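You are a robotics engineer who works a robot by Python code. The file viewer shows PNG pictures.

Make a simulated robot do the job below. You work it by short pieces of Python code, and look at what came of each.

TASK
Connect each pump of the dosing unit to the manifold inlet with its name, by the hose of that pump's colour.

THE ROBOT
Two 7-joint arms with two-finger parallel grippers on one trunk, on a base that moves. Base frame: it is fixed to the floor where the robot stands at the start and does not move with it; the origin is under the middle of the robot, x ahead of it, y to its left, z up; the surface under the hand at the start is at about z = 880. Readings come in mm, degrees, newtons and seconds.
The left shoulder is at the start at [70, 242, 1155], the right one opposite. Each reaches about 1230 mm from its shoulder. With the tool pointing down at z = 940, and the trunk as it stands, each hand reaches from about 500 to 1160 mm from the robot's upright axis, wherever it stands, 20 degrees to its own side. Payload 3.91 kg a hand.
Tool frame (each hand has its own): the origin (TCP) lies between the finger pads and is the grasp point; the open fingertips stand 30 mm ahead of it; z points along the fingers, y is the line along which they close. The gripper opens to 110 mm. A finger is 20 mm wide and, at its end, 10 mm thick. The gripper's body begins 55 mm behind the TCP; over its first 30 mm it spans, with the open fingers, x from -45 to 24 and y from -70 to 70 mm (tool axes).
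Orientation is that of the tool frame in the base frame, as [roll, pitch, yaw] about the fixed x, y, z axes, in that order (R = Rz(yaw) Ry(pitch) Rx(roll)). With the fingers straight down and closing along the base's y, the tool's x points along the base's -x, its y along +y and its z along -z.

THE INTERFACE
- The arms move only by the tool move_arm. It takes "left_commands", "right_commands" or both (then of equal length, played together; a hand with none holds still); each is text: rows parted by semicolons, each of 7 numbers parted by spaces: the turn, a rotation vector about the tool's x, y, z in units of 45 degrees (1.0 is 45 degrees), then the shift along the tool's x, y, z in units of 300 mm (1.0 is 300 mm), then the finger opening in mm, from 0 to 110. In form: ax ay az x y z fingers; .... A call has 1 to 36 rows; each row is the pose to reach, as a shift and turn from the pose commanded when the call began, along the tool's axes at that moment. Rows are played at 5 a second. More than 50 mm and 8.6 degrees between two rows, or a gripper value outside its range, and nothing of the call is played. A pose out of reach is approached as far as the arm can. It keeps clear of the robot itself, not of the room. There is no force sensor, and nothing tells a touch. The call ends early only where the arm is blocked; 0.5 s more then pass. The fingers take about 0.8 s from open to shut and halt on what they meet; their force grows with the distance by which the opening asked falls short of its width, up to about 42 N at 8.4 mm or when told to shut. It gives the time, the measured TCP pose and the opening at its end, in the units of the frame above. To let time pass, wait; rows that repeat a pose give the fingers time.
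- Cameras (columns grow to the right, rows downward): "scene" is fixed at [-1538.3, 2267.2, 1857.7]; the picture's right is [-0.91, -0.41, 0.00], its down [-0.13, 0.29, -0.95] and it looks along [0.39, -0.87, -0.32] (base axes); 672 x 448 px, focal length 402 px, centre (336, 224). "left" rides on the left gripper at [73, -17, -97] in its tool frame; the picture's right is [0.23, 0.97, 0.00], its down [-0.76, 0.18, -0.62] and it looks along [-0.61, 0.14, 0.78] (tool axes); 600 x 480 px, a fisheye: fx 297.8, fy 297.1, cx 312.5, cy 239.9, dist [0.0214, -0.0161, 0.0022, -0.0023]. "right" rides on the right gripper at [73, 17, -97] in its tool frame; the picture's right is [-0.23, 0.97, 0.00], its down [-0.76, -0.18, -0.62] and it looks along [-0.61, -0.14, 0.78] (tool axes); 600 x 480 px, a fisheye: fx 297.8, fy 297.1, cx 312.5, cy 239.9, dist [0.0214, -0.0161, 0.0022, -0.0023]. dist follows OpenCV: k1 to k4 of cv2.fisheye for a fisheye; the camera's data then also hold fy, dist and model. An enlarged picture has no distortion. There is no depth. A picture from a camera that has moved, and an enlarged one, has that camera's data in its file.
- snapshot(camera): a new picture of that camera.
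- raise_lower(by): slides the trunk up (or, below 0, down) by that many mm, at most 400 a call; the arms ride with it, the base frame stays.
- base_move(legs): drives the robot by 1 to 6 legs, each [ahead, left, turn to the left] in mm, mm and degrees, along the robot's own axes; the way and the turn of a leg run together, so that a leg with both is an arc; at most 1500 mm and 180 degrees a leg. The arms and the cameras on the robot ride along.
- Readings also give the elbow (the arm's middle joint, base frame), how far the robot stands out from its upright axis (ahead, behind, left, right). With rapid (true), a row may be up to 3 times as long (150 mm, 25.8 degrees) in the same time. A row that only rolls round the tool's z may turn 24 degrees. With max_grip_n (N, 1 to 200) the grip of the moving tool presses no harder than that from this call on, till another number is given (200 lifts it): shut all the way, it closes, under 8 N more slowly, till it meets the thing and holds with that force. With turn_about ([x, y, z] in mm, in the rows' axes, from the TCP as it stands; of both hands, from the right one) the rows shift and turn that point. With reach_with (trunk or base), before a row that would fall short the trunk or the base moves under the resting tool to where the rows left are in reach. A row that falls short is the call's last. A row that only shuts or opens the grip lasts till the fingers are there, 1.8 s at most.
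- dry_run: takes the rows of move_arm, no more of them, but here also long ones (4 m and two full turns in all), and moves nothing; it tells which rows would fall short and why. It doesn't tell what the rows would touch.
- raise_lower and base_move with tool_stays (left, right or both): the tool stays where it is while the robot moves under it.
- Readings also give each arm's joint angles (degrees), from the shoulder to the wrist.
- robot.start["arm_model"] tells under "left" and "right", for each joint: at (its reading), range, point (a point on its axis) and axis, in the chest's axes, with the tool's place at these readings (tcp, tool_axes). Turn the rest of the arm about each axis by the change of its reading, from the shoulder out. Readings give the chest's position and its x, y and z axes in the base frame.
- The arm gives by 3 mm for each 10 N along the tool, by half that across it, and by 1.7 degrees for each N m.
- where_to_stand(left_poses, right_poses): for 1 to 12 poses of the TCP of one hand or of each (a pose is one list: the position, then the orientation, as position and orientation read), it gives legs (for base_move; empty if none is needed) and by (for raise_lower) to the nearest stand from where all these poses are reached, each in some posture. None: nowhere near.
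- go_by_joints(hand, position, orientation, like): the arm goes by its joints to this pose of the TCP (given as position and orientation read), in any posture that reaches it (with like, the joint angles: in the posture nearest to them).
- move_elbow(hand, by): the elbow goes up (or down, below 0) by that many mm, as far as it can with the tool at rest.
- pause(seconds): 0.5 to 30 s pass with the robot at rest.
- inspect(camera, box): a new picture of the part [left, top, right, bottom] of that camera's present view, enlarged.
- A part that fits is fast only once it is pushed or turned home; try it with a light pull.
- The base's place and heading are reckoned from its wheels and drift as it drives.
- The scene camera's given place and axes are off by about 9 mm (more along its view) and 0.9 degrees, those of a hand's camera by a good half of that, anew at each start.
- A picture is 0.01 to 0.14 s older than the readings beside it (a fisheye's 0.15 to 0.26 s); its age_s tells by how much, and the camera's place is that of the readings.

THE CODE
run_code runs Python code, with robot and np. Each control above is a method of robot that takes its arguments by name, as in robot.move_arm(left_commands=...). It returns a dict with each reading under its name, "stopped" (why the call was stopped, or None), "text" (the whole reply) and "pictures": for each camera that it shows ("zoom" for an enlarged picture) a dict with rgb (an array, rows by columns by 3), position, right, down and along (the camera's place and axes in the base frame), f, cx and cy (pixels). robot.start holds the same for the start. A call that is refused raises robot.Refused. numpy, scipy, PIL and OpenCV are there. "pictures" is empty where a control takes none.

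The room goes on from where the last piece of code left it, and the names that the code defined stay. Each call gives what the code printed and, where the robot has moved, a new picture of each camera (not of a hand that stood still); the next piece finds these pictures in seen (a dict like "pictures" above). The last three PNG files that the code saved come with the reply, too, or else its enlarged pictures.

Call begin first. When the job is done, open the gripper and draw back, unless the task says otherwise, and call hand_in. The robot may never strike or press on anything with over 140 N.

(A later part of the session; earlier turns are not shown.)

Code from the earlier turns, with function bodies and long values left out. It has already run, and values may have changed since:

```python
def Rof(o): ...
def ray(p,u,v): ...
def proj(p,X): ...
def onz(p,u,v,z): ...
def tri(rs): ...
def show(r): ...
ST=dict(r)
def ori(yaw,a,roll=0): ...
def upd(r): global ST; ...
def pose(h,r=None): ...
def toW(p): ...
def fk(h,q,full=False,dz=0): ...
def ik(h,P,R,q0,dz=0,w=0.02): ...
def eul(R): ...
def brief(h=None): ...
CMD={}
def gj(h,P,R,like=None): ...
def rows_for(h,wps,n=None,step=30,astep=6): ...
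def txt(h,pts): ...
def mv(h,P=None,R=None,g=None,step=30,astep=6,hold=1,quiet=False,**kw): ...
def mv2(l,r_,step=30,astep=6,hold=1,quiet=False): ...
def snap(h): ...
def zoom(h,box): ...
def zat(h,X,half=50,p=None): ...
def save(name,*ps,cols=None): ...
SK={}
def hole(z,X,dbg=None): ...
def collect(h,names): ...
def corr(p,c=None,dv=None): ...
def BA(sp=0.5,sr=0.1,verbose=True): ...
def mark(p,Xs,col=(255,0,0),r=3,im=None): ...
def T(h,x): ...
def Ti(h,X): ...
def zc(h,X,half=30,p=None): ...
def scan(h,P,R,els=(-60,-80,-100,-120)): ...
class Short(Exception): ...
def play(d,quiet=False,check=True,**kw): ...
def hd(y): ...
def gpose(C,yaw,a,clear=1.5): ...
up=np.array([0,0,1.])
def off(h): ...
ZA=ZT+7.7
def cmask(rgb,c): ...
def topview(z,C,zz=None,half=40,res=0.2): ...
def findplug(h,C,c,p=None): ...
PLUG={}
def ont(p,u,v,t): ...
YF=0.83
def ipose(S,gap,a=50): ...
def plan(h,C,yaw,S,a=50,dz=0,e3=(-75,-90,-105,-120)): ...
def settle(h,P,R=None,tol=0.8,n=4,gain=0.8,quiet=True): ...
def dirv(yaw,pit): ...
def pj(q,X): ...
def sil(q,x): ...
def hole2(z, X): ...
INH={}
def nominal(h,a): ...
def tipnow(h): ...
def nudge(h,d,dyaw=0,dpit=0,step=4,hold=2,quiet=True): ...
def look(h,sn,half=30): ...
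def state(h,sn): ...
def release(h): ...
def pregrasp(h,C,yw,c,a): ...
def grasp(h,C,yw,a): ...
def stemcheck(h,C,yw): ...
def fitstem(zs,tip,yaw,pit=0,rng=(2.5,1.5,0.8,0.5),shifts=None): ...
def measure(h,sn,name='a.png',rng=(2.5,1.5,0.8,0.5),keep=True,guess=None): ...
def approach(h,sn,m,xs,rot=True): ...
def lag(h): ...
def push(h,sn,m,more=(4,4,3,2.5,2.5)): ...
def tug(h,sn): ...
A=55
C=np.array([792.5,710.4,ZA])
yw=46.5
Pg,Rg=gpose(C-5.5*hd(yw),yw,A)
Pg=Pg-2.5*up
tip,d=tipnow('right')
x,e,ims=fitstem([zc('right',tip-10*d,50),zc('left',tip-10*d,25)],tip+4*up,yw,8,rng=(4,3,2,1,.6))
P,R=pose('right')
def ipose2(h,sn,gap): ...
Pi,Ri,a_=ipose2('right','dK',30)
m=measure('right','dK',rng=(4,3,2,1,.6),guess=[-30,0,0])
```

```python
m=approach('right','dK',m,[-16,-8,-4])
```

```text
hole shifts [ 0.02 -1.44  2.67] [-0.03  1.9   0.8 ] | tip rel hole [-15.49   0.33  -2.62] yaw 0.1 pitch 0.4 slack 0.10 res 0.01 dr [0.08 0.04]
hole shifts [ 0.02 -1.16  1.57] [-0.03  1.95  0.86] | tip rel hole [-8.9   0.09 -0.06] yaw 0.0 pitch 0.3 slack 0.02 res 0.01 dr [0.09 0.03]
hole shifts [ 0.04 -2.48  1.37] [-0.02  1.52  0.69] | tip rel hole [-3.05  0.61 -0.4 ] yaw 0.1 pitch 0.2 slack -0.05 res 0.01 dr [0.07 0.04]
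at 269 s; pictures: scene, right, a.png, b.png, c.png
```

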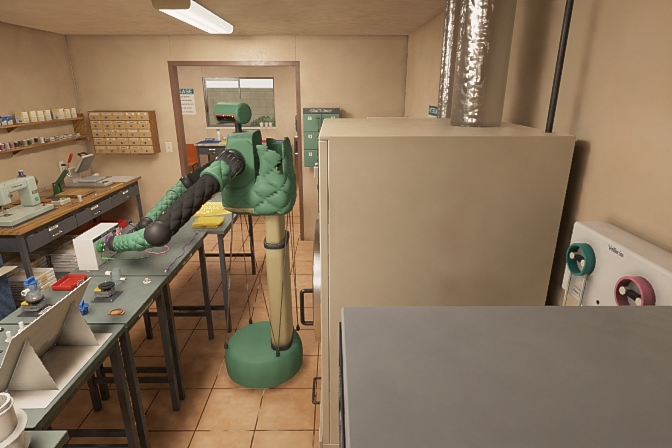

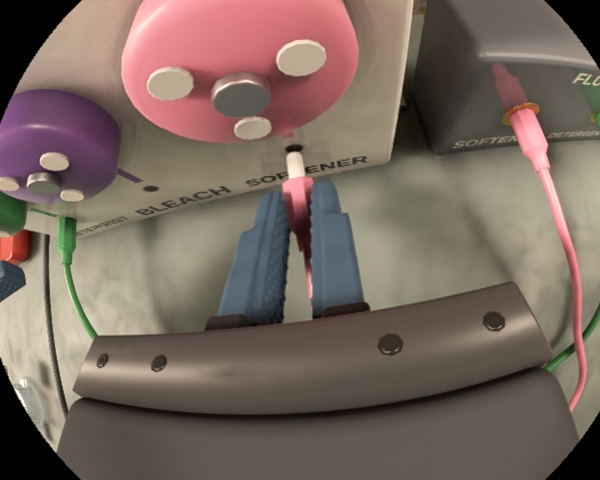

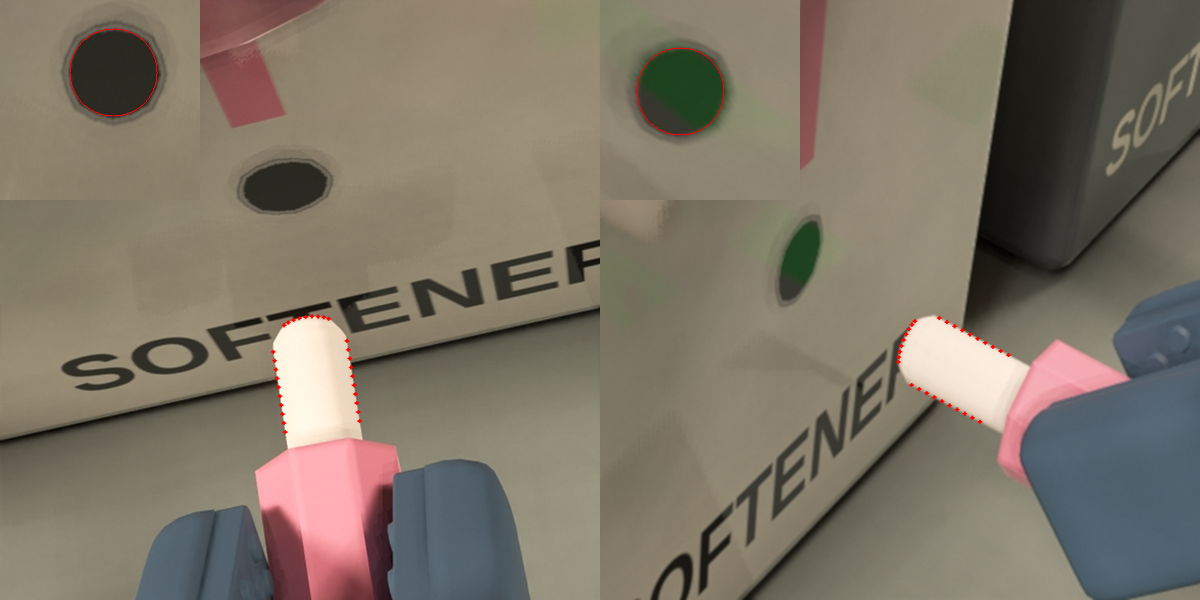

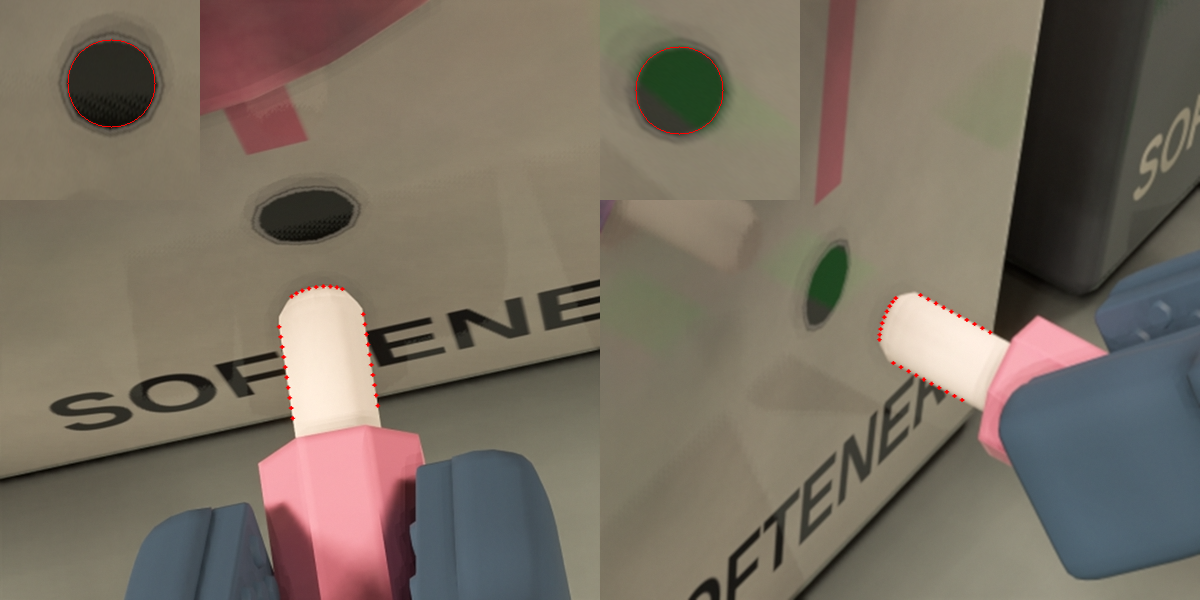

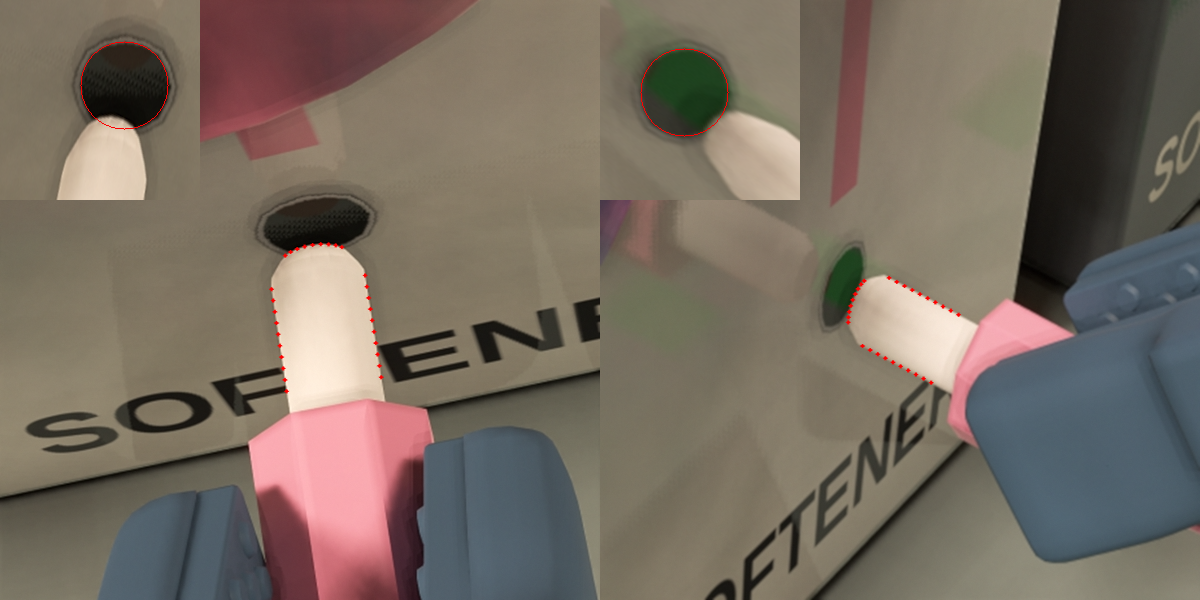

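```python
push('right','dK',m)
```

```text
tip by readings [ 1.55 -2.47  2.87] lag [ 1.44 -0.11  0.07] gap 13.5
tip by readings [ 5.69 -3.45  2.03] lag [1.68 0.7  0.57] gap 13.5
tip by readings [ 9.67 -1.22  2.53] lag [ 1.7  -1.61  0.07] gap 13.5
tip by readings [11.58 -3.44  2.18] lag [3.69 0.45 0.17] gap 13.5
tip by readings [12.16 -2.62  2.1 ] lag [ 6.08 -0.37  0.17] gap 13.5
tip by readings [15.76 -3.01  1.65] lag [5.08 0.19 0.87] gap 13.5
tip by readings [16.53 -1.82  1.  ] lag [ 6.71 -1.17  1.27] gap 13.5
at 275 s; pictures: scene, right, a.png, b.png
```

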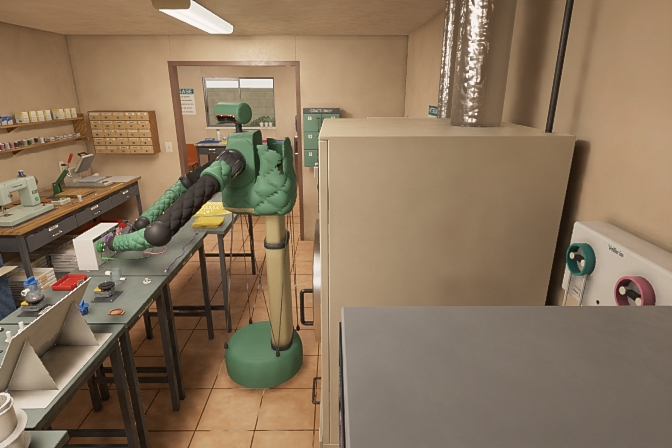

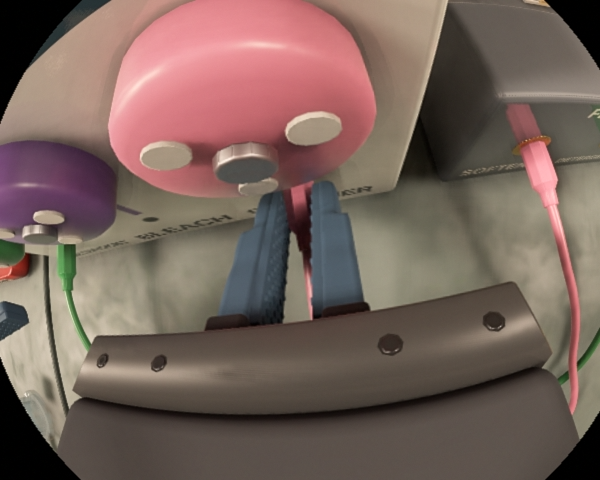

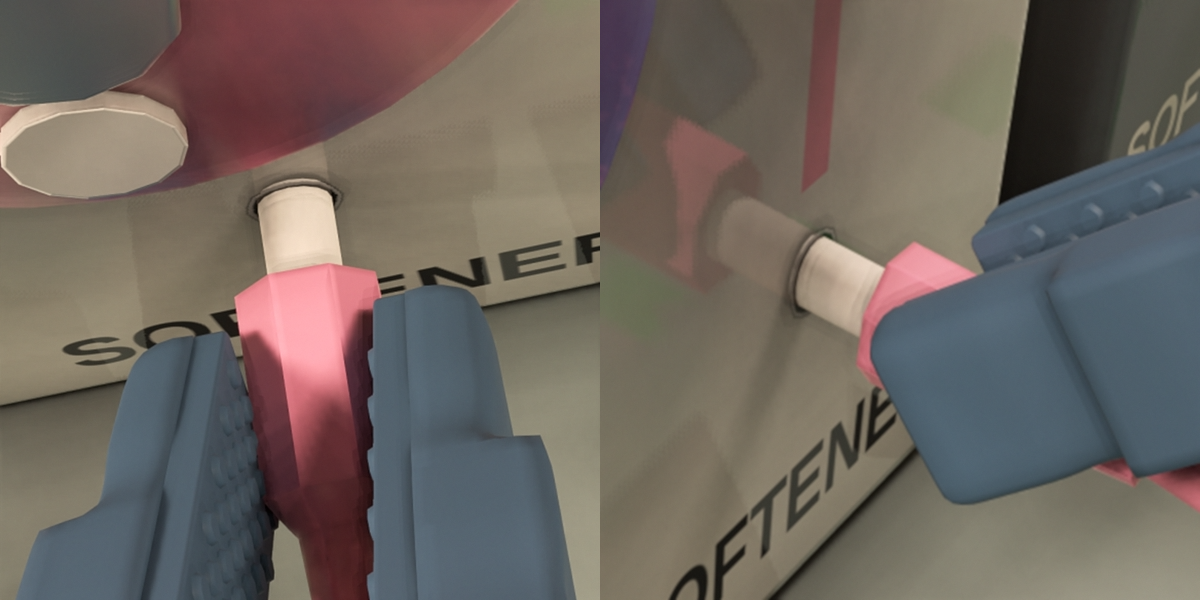

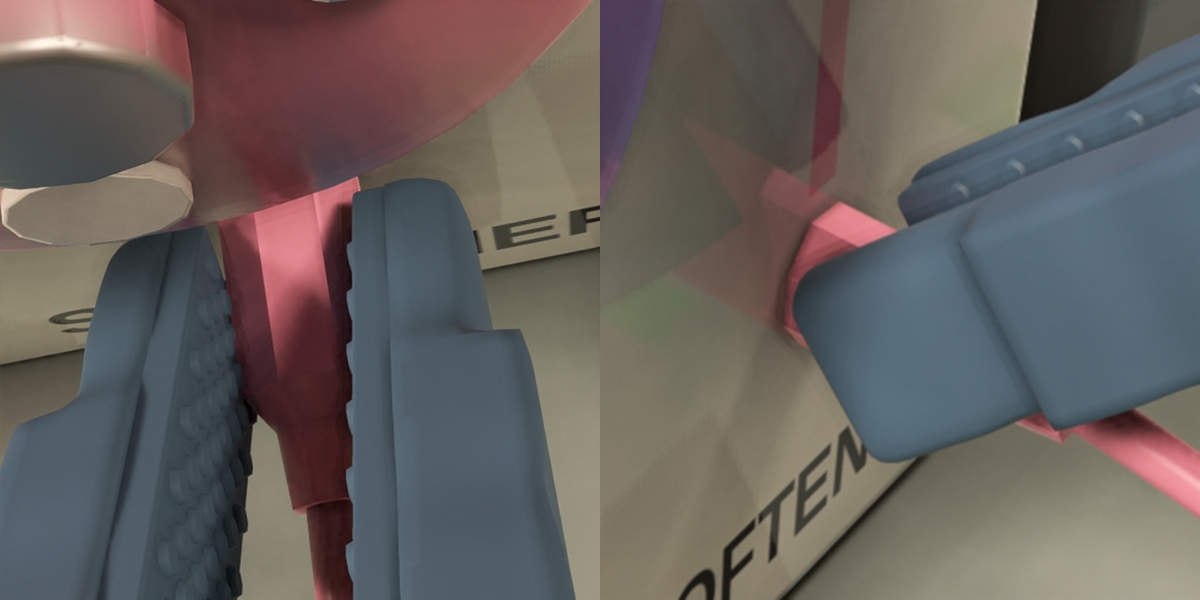

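```python
nudge('right',[1.5,0,0],step=1.5,hold=1);state('right','dK')
if tug('right','dK'):
    release('right')
    save('b.png',zc('left',SK['dK']-15*hd(YF),30))
    mv('left',[730,760,1130],ori(-80,58),hold=0)
    mv('right',[610,400,1170],ori(10,40),g=100,hold=2)
```

```text
tip by readings [16.56 -1.74  0.99] lag [ 8.21 -1.17  1.37] gap 13.5
tip by readings [16.96 -2.55  1.6 ] lag [-3.56 -0.37  1.77] gap 13.5
moved under pull 0.06
tip by readings [17.03 -2.37  1.59] lag [ 1.72 -0.37  1.27] gap 13.5
right [ 790.2  407.6 1024.5] err [-0.2  0.2 -0.5] [-0.1  0.1 -0.1] gap 34.2 q [ 67.  22. -99. 104.  15. -80. -85.] el [ 572.  -81. 1262.] t 282.8
left [ 727.7  758.5 1130.4] err [-2.3 -1.5  0.4] [-0.   0.2  0.1] gap 99.9 q [ 50.  75. -67. 100. -43.  53. -84.] el [ 236. 1081. 1369.] t 285.0
right [ 612.2  398.9 1169.7] err [ 2.2 -1.1 -0.3] [-0.2 -0.2  0.1] gap 100.6 q [ 73.  26. -94. 131.  30. -94. -86.] el [ 577. -119. 1323.] t 287.4
at 287 s; pictures: scene, right, left, a.png, b.png
```

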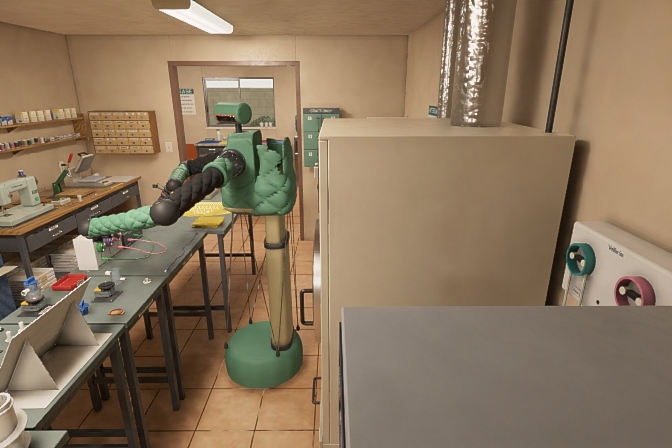

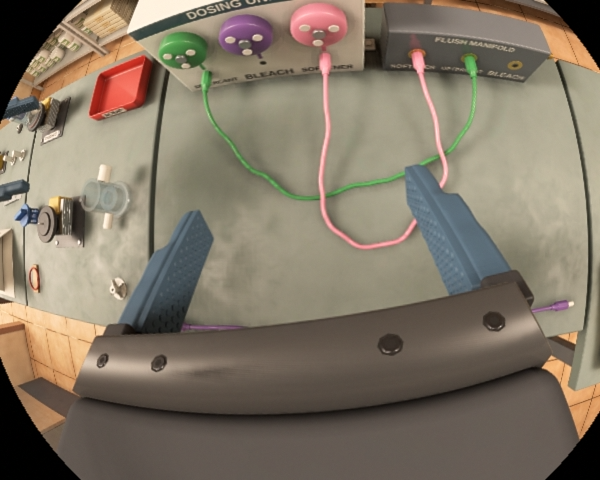

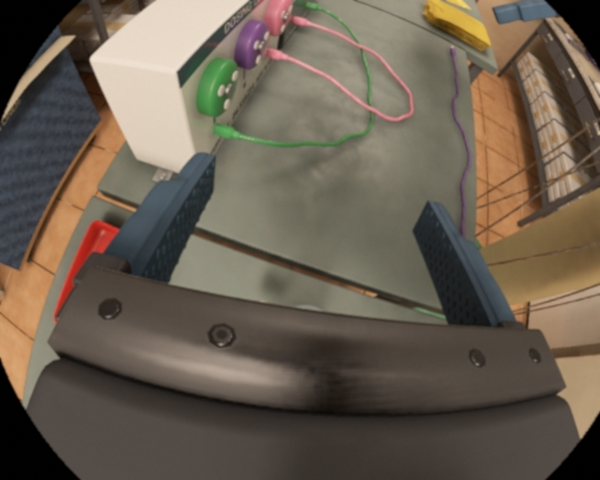

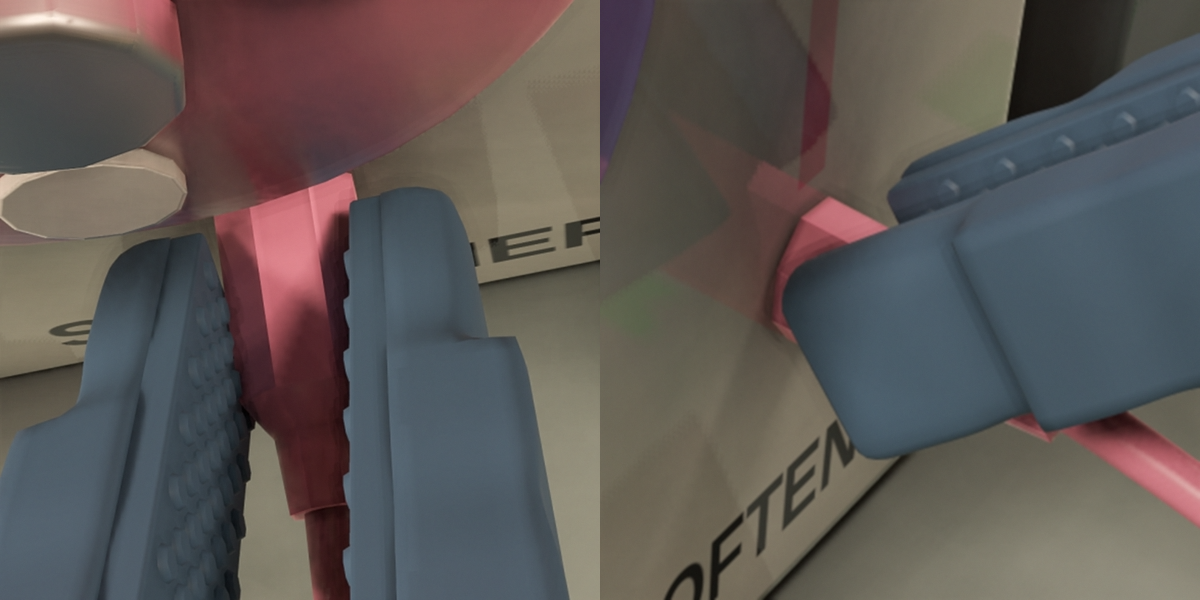

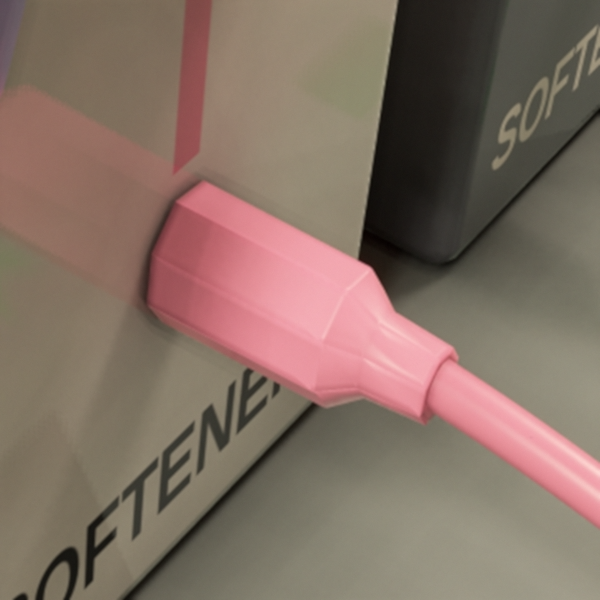

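```python
mv('left',[660,830,1110],ori(-100,55),hold=0)
C,yw=PLUG['PL'];A=53
Pg,Rg=gpose(C-6*hd(yw),yw,A)
mv('right',[560,520,1080],ori(55,A),hold=0,astep=5)
mv('right',Pg-30*hd(yw)+90*up,Rg,g=60,hold=2,astep=5)
C,yw,im=findplug('right',C,'P');print(C,yw)
save('a.png',im)
```

```text
left [ 661.5  830.6 1109.3] err [ 1.5  0.6 -0.7] [-0.  -0.1  0.3] gap 99.9 q [  48.   78.  -67.   96.  -43.   74. -100.] el [ 218. 1091. 1382.] t 288.5
right [ 560.9  519.9 1080. ] err [ 0.9 -0.1  0. ] [-0.2 -0.1 -0. ] gap 100.6 q [  71.   22. -107.  125.   10.  -56. -107.] el [ 584.  -90. 1288.] t 290.9
right [ 487.9  594.2 1000.3] err [ 0.7 -1.8  0.3] [ 0.2 -0.1 -0.3] gap 60.3 q [  78.   12. -121.  114.   16.  -20. -123.] el [ 618.    6. 1339.] t 293.4
[484.48 648.14 890.2 ] 93.65124319844544
at 293 s; pictures: scene, right, left, a.png
```

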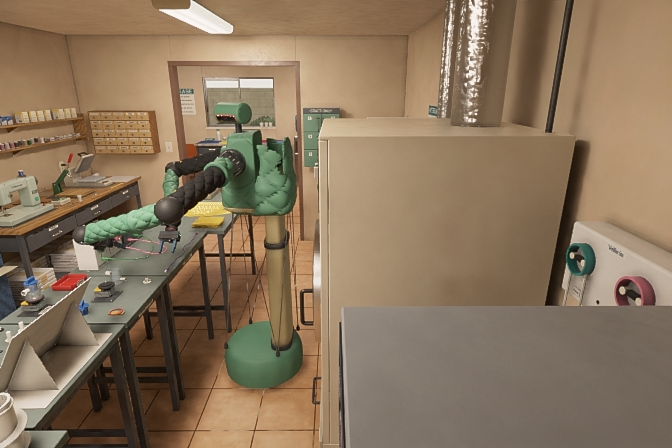

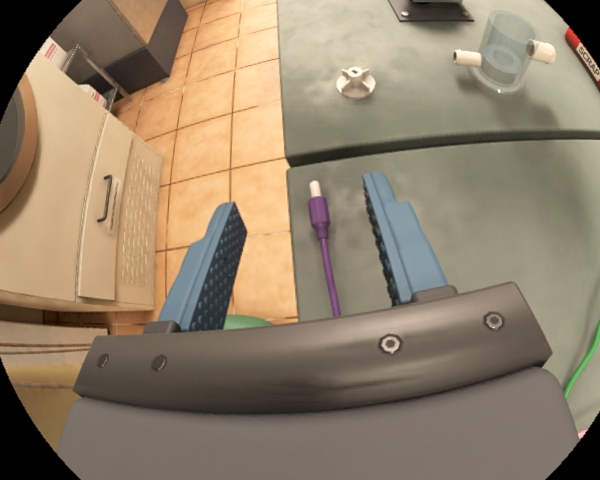

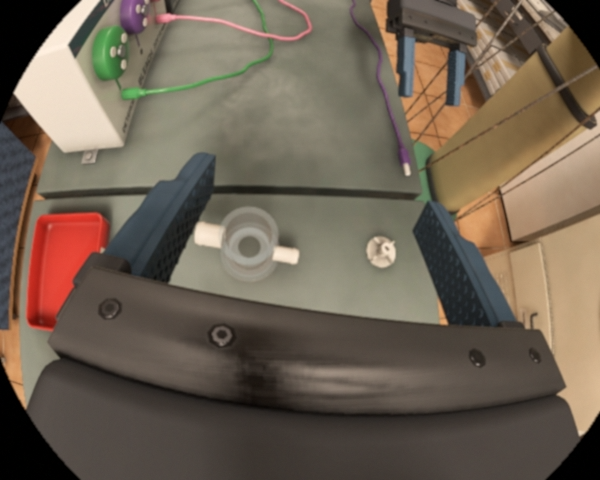

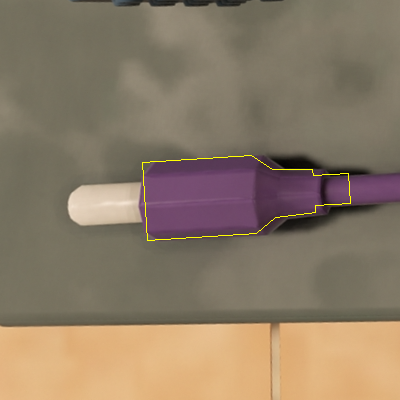

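```python
C,yw=pregrasp('right',C,yw,'P',A)
x=stemcheck('right',C,yw)
```

```text
right [484.7 625.5 945. ] err [-1.2 -0.5 -0. ] [ 0.1 -0.1 -0.1] gap 30.5 q [  73.    8. -121.  107.   14.  -19. -124.] el [ 610.   40. 1292.] t 294.6
right [486.5 626.6 919.3] err [-0.6  0.   1.3] [ 0.1 -0.1 -0.1] gap 30.5 q [  70.    8. -122.  104.   12.  -17. -124.] el [ 601.   42. 1271.] t 295.9
[482.69 648.28 890.2 ] 92.12196676700705
stem [479.65 674.34 888.16  93.33   0.01   1.66   0.11   0.08] 0.01 centre [480.65 647.36 888.16]
at 296 s; pictures: scene, right, a.png
```

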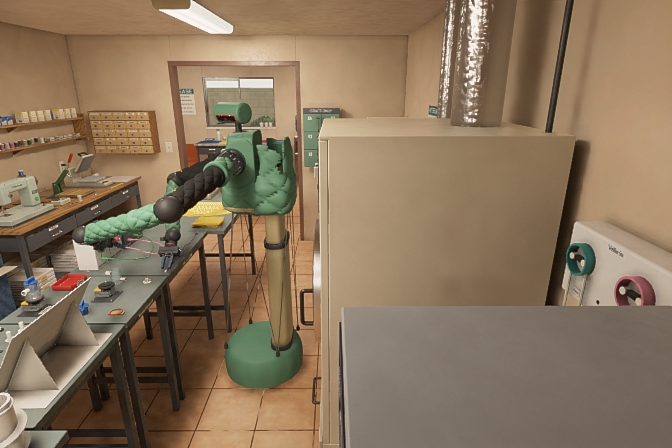

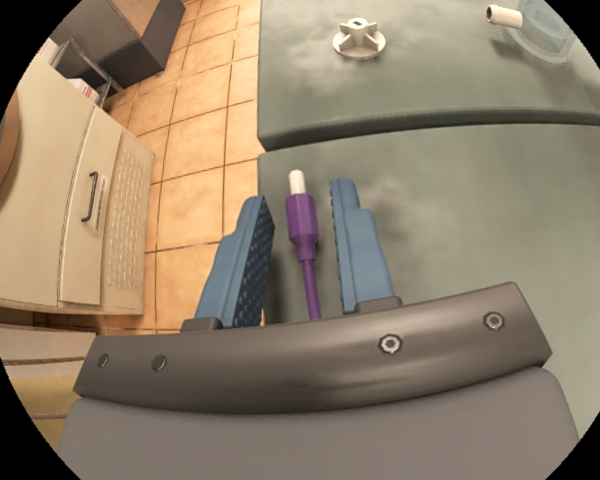

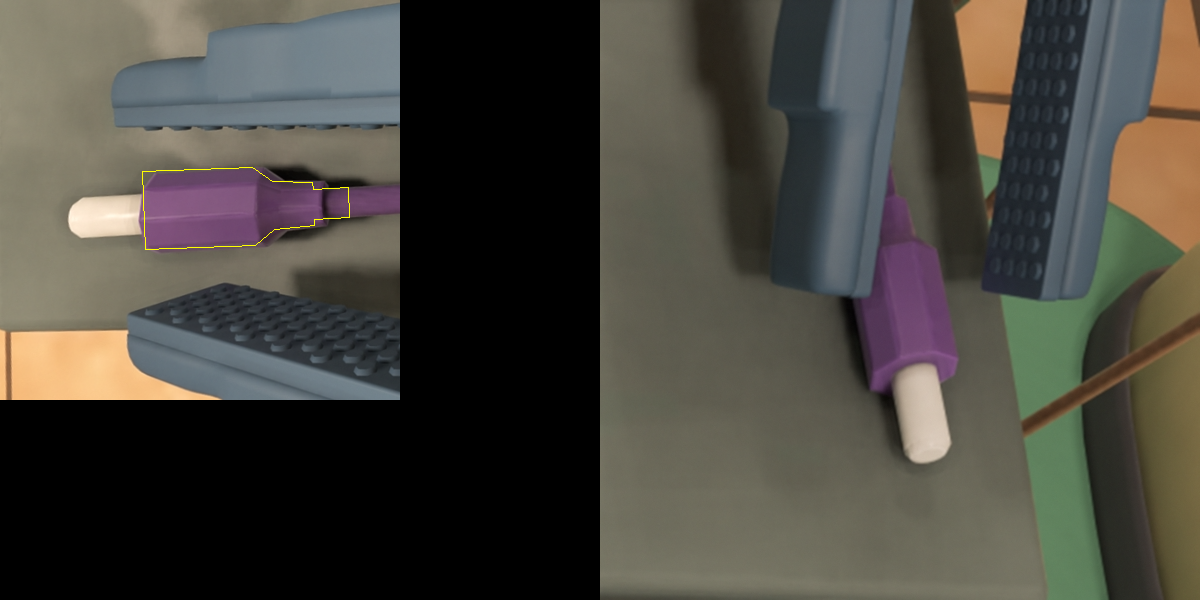

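```python
C=np.array([482.4,646.8,ZA]);yw=93
grasp('right',C,yw,A)
assert 12.5<ST['right_finger_gap']<16
mv('right',CMD['right'][0]+[15,0,50],step=12,hold=0)
Pi,Ri=ipose(SK['dP'],30,A)
mv('right',[620,640,1030],ori(65,A),step=14,astep=4,hold=0)
mv('right',[730,590,1040],ori(30,A),step=14,astep=4,hold=0)
mv('right',[760,500,1010],Ri,step=14,astep=4,hold=0)
mv('right',Pi,Ri,step=10,hold=2)
mv('left',[765,710,1090],ori(-75,62),step=25,quiet=True)
mv('left',[775,645,1005],ori(-70,68),step=20,hold=3)
m=measure('right','dP',rng=(4,3,2,1,.6),guess=[-30,0,0])
```

```text
right [483.  625.5 908.6] err [-1.1  0.4 -0.2] [0.1 0.  0.1] gap 30.5 q [  69.    8. -122.  104.   11.  -18. -124.] el [ 598.   42. 1261.] t 297.0
settled right [ 0.13  1.25 -0.74]
right [483.9 626.4 909.6] err [-0.3  0.5  0. ] [-0.   0.1  0.1] gap 13.6 q [  69.    8. -122.  104.   11.  -18. -124.] el [ 601.   45. 1266.] t 299.6
right [498.9 627.2 960.9] err [-0.3  1.3  1.3] [-0.   0.1 -0. ] gap 13.6 q [  75.    8. -121.  107.   15.  -18. -123.] el [ 616.   42. 1311.] t 301.0
right [ 620.7  639.8 1029.2] err [ 0.7 -0.2 -0.8] [-0.1 -0.2 -0. ] gap 13.6 q [  72.   11. -108.  106.   16.  -39. -114.] el [ 608.   22. 1294.] t 303.9
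right [ 730.1  590.7 1038.7] err [ 0.1  0.7 -1.3] [-0.2 -0.2  0.1] gap 13.6 q [  67.   11. -100.  101.   11.  -64.  -98.] el [ 593.   20. 1255.] t 306.2
right [ 759.3  500.6 1009.8] err [-0.7  0.6 -0.2] [-0.1 -0.  -0.1] gap 13.6 q [ 61.  13. -96.  99.   7. -85. -84.] el [ 568.   -1. 1209.] t 308.2
right [795.3 496.9 951.3] err [-0.7 -0.8 -1.1] [-0.1  0.2 -0.1] gap 13.6 q [ 59.  12. -97.  91.   5. -78. -84.] el [ 559.    9. 1193.] t 310.1
left [ 773.7  643.4 1004.8] err [-1.3 -1.6 -0.2] [0.1 0.2 0. ] gap 99.9 q [ 40.  62. -67.  95. -37.  35. -92.] el [ 293. 1029. 1261.] t 313.8
hole shifts [ 0.04 -2.54  1.5 ] [-0.03  1.89  0.29] | tip rel hole [-32.42  -0.17  -0.51] yaw 0.3 pitch 0.2 slack 0.05 res 0.01 dr [0.08 0.01]
at 314 s; pictures: scene, right, left, a.png
```

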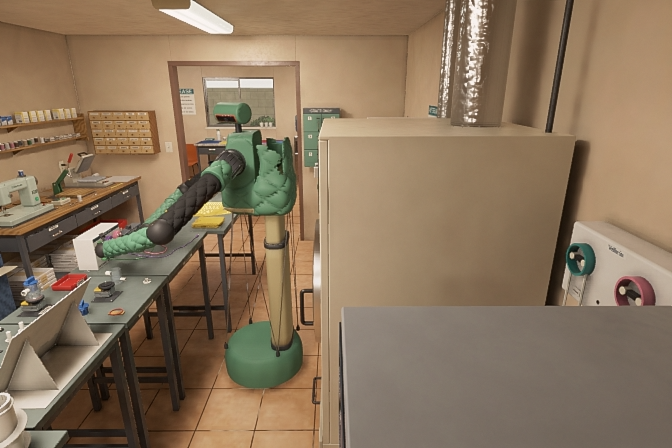

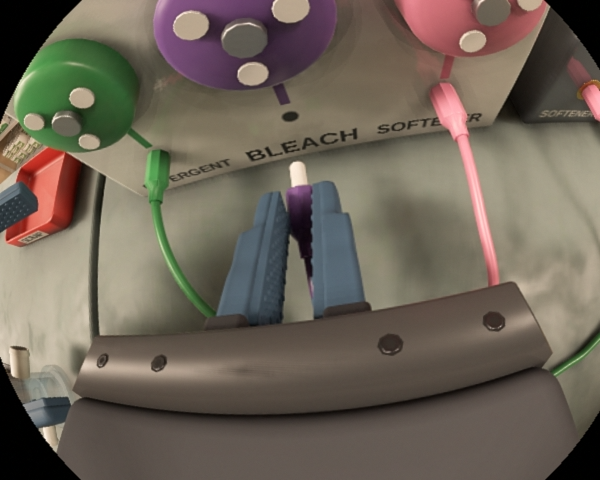

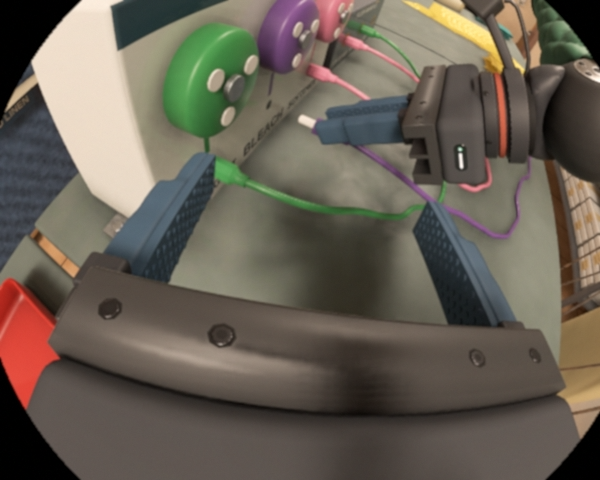

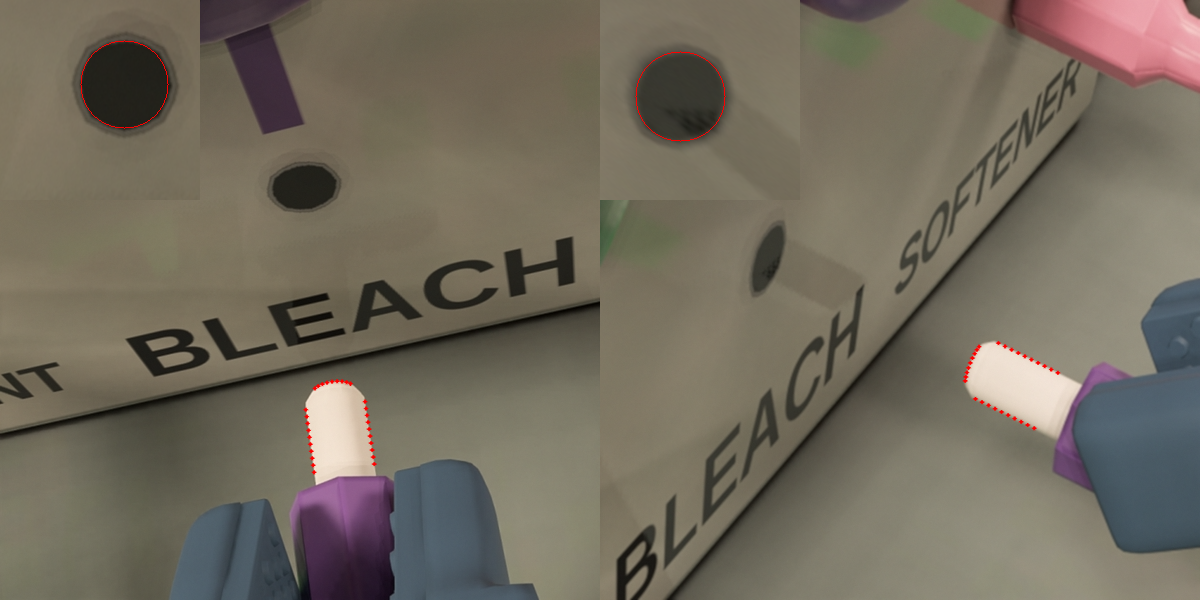

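```python
m=approach('right','dP',m,[-16,-8,-4])
t_,d_=INH['right'];print('stem tip ahead of finger corner',(t_-np.array([10,0,30]))@d_)
```

```text
hole shifts [ 0.02 -1.62  0.91] [-0.03  2.21  0.63] | tip rel hole [-16.37   0.48   1.01] yaw 0.3 pitch 0.3 slack 0.13 res 0.00 dr [0.03 0.05]
hole shifts [ 0.03 -1.88  4.15] [-0.03  2.1   0.6 ] | tip rel hole [-7.74  0.05 -1.07] yaw 0.2 pitch 0.3 slack 0.11 res 0.01 dr [-0.02  0.03]
hole shifts [ 0.02 -1.49  3.21] [-0.03  1.94  0.6 ] | tip rel hole [-3.64  0.12  0.73] yaw 0.2 pitch 0.0 slack -0.02 res 0.01 dr [0.03 0.04]
stem tip ahead of finger corner 17.125828837363724
at 317 s; pictures: scene, right, a.png, b.png, c.png
```

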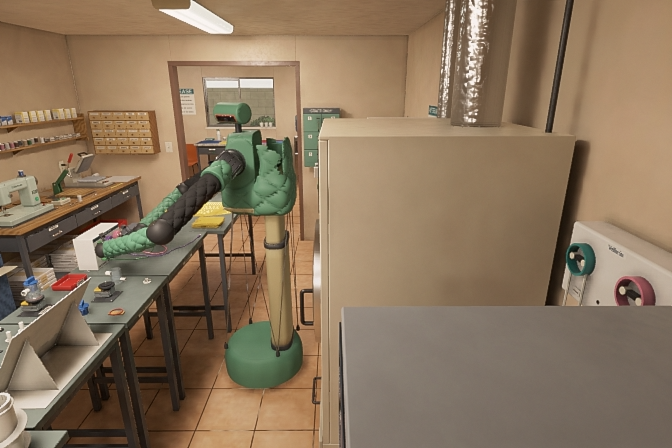

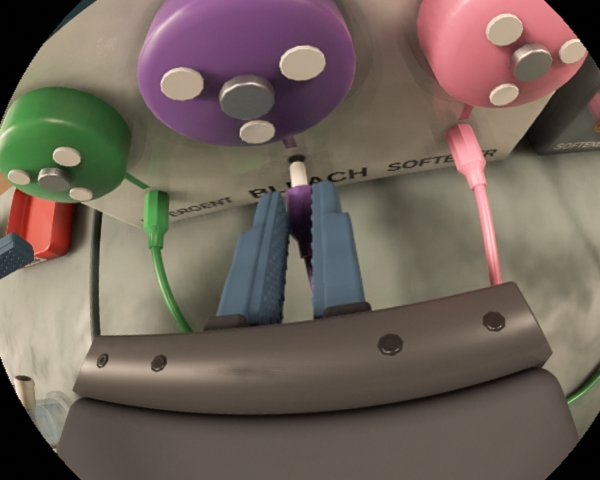

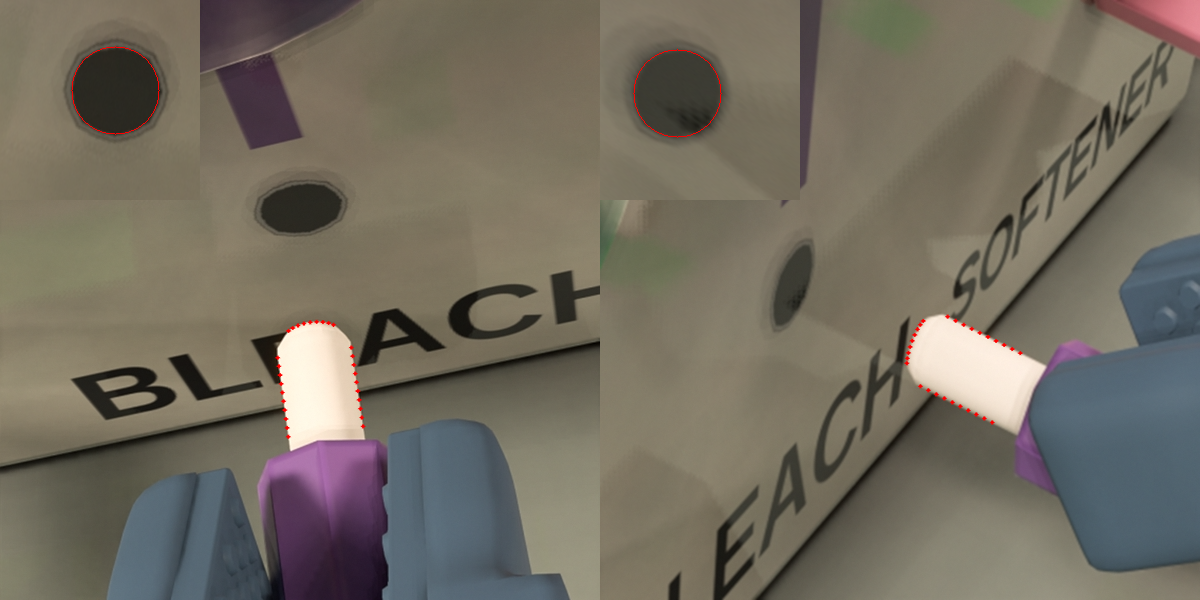

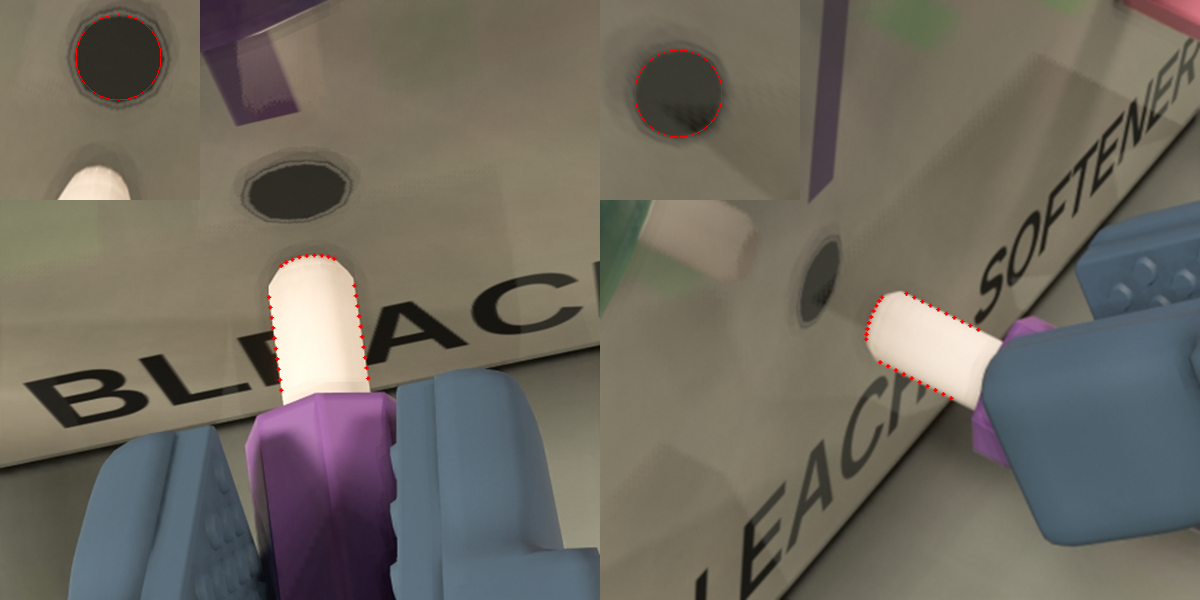

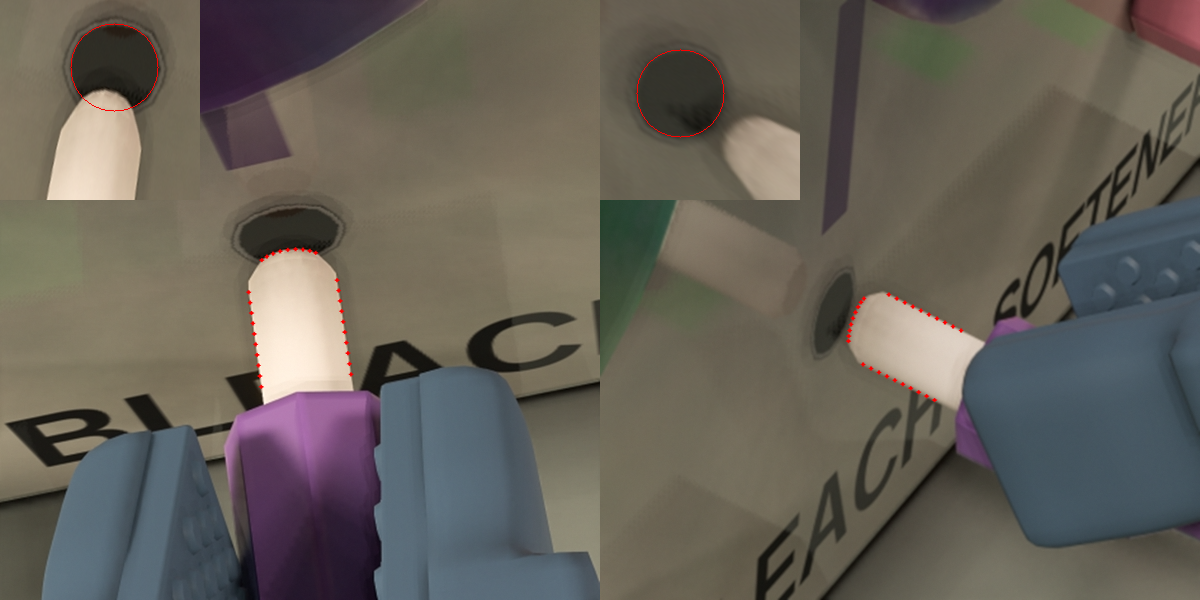

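```python
push('right','dP',m)
```

```text
tip by readings [ 3.38 -2.2   3.02] lag [-0.2   0.85  0.15] gap 14.2
tip by readings [ 4.31 -1.88  2.64] lag [3.33 0.2  0.45] gap 14.2
tip by readings [ 8.57 -0.02  3.89] lag [ 2.98 -1.5  -1.05] gap 14.2
tip by readings [11.58 -1.5   2.15] lag [ 3.87 -0.35  0.45] gap 14.2
tip by readings [11.5  -1.67  3.15] lag [ 6.96 -0.17 -0.55] gap 14.2
tip by readings [16.58 -2.87  2.45] lag [4.38 1.03 0.15] gap 14.2
tip by readings [16.64 -2.67  2.47] lag [6.79 1.07 0.05] gap 14.2
at 324 s; pictures: scene, right, a.png, b.png
```

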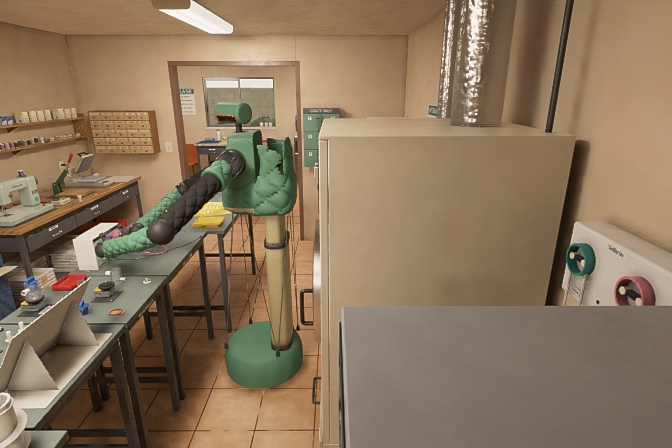

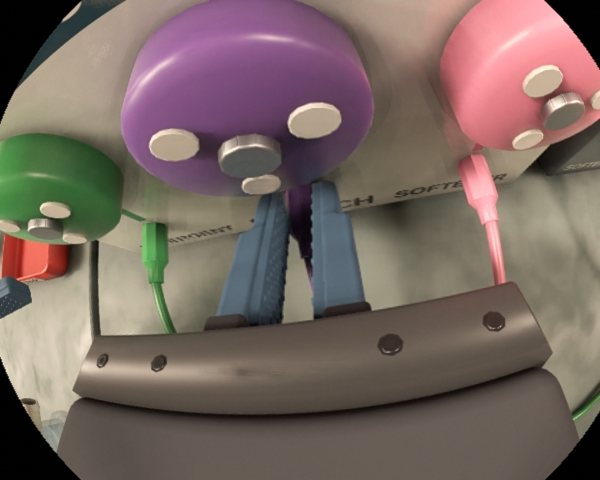

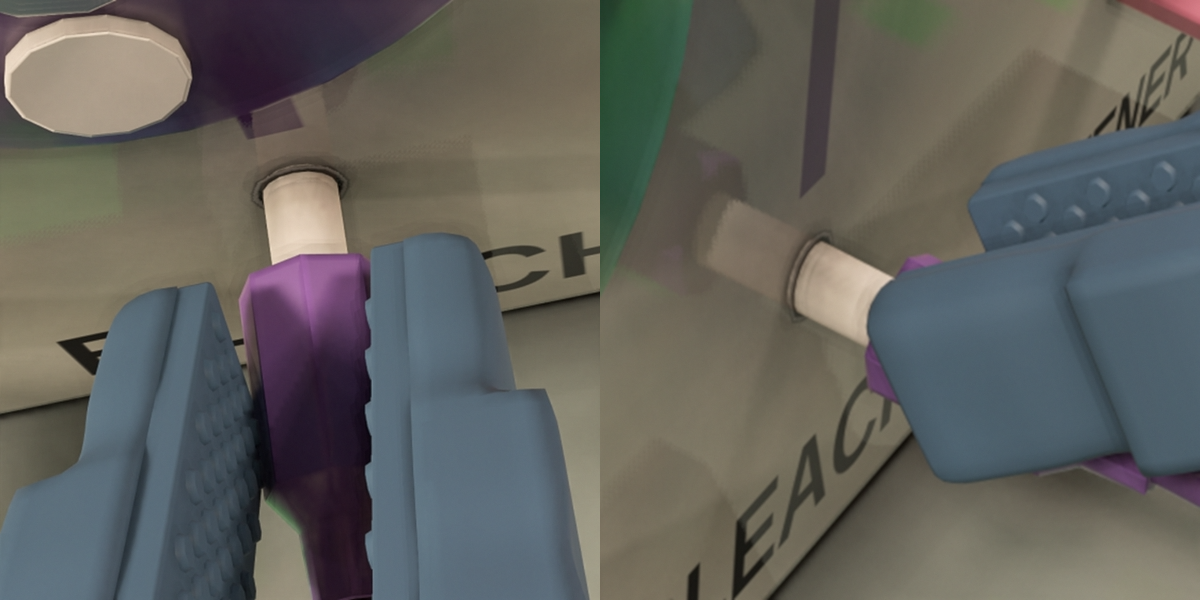

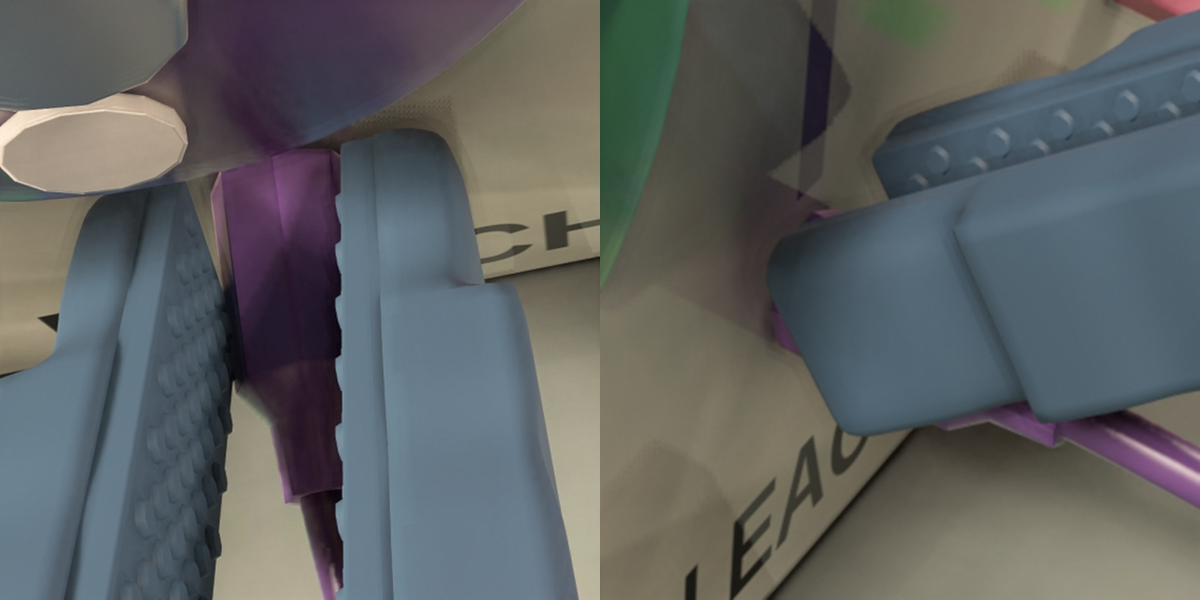

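```python
if tug('right','dP'):
    release('right')
    save('b.png',zc('left',SK['dP']-15*hd(YF),30))
    mv('left',[730,760,1150],ori(-80,58),hold=0)
    mv('right',[610,260,1170],ori(5,40),g=100,hold=2)
```

```text
tip by readings [15.38 -1.27  2.36] lag [-1.91 -0.24  1.05] gap 14.2
moved under pull -1.59
tip by readings [15.46 -1.35  2.36] lag [ 3.37 -0.24  0.65] gap 14.2
at 327 s; pictures: scene, a.png
```

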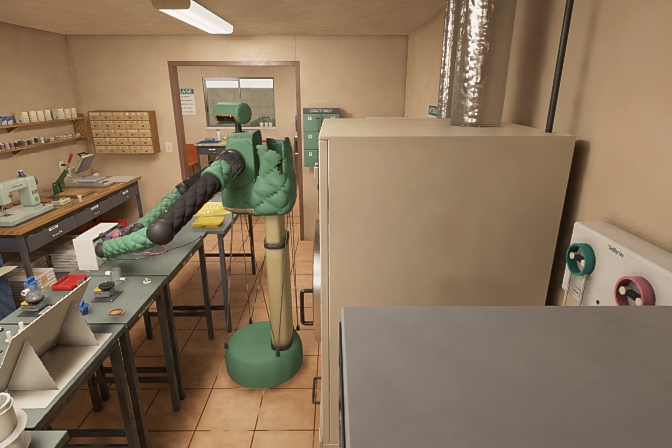

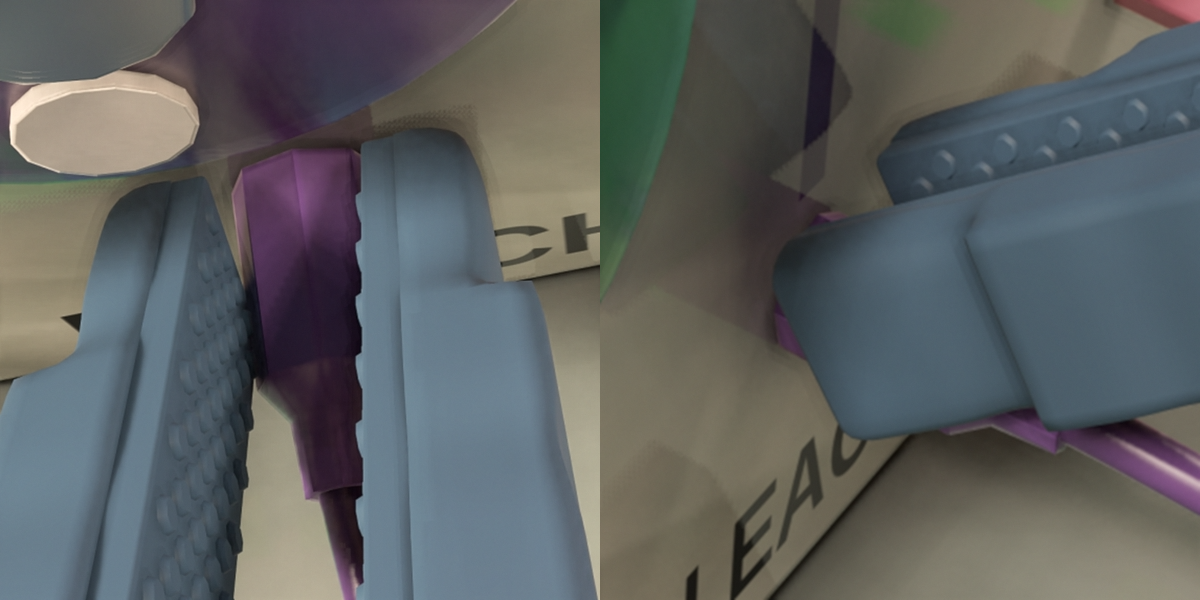

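```python
nudge('right',[-2,0,0],step=2,hold=1)
mv('right',g=24,hold=2,quiet=True)
nudge('right',[-4,0,0],step=2,hold=1)
mv('right',g=0,hold=3);state('right','dP')
nudge('right',[7.5,0,0],step=1.5,hold=2);state('right','dP');v1=look('right','dP')
nudge('right',[-11.5,0,0],step=1.5,hold=2);state('right','dP');v2=look('right','dP')
nudge('right',[5.5,0,0],step=2,hold=1);state('right','dP')
save('a.png',*v1);save('b.png',*v2)
```

```text
right [841.3 498.  951.7] err [ 0.3 -0.2 -0.8] [-0.1  0.2  0.1] gap 14.4 q [ 60.  11. -96.  86.   6. -74. -86.] el [ 564.   19. 1200.] t 330.3
tip by readings [13.11 -1.72  2.17] lag [-0.31  0.2   0.75] gap 14.4
tip by readings [12.47 -3.18  2.61] lag [ 7.61  1.33 -0.25] gap 14.3
tip by readings [12.78 -0.66  2.92] lag [-3.89 -0.77  0.25] gap 14.3
tip by readings [12.89 -0.66  3.09] lag [ 1.38 -0.78 -0.25] gap 14.3
at 335 s; pictures: scene, a.png, b.png
```

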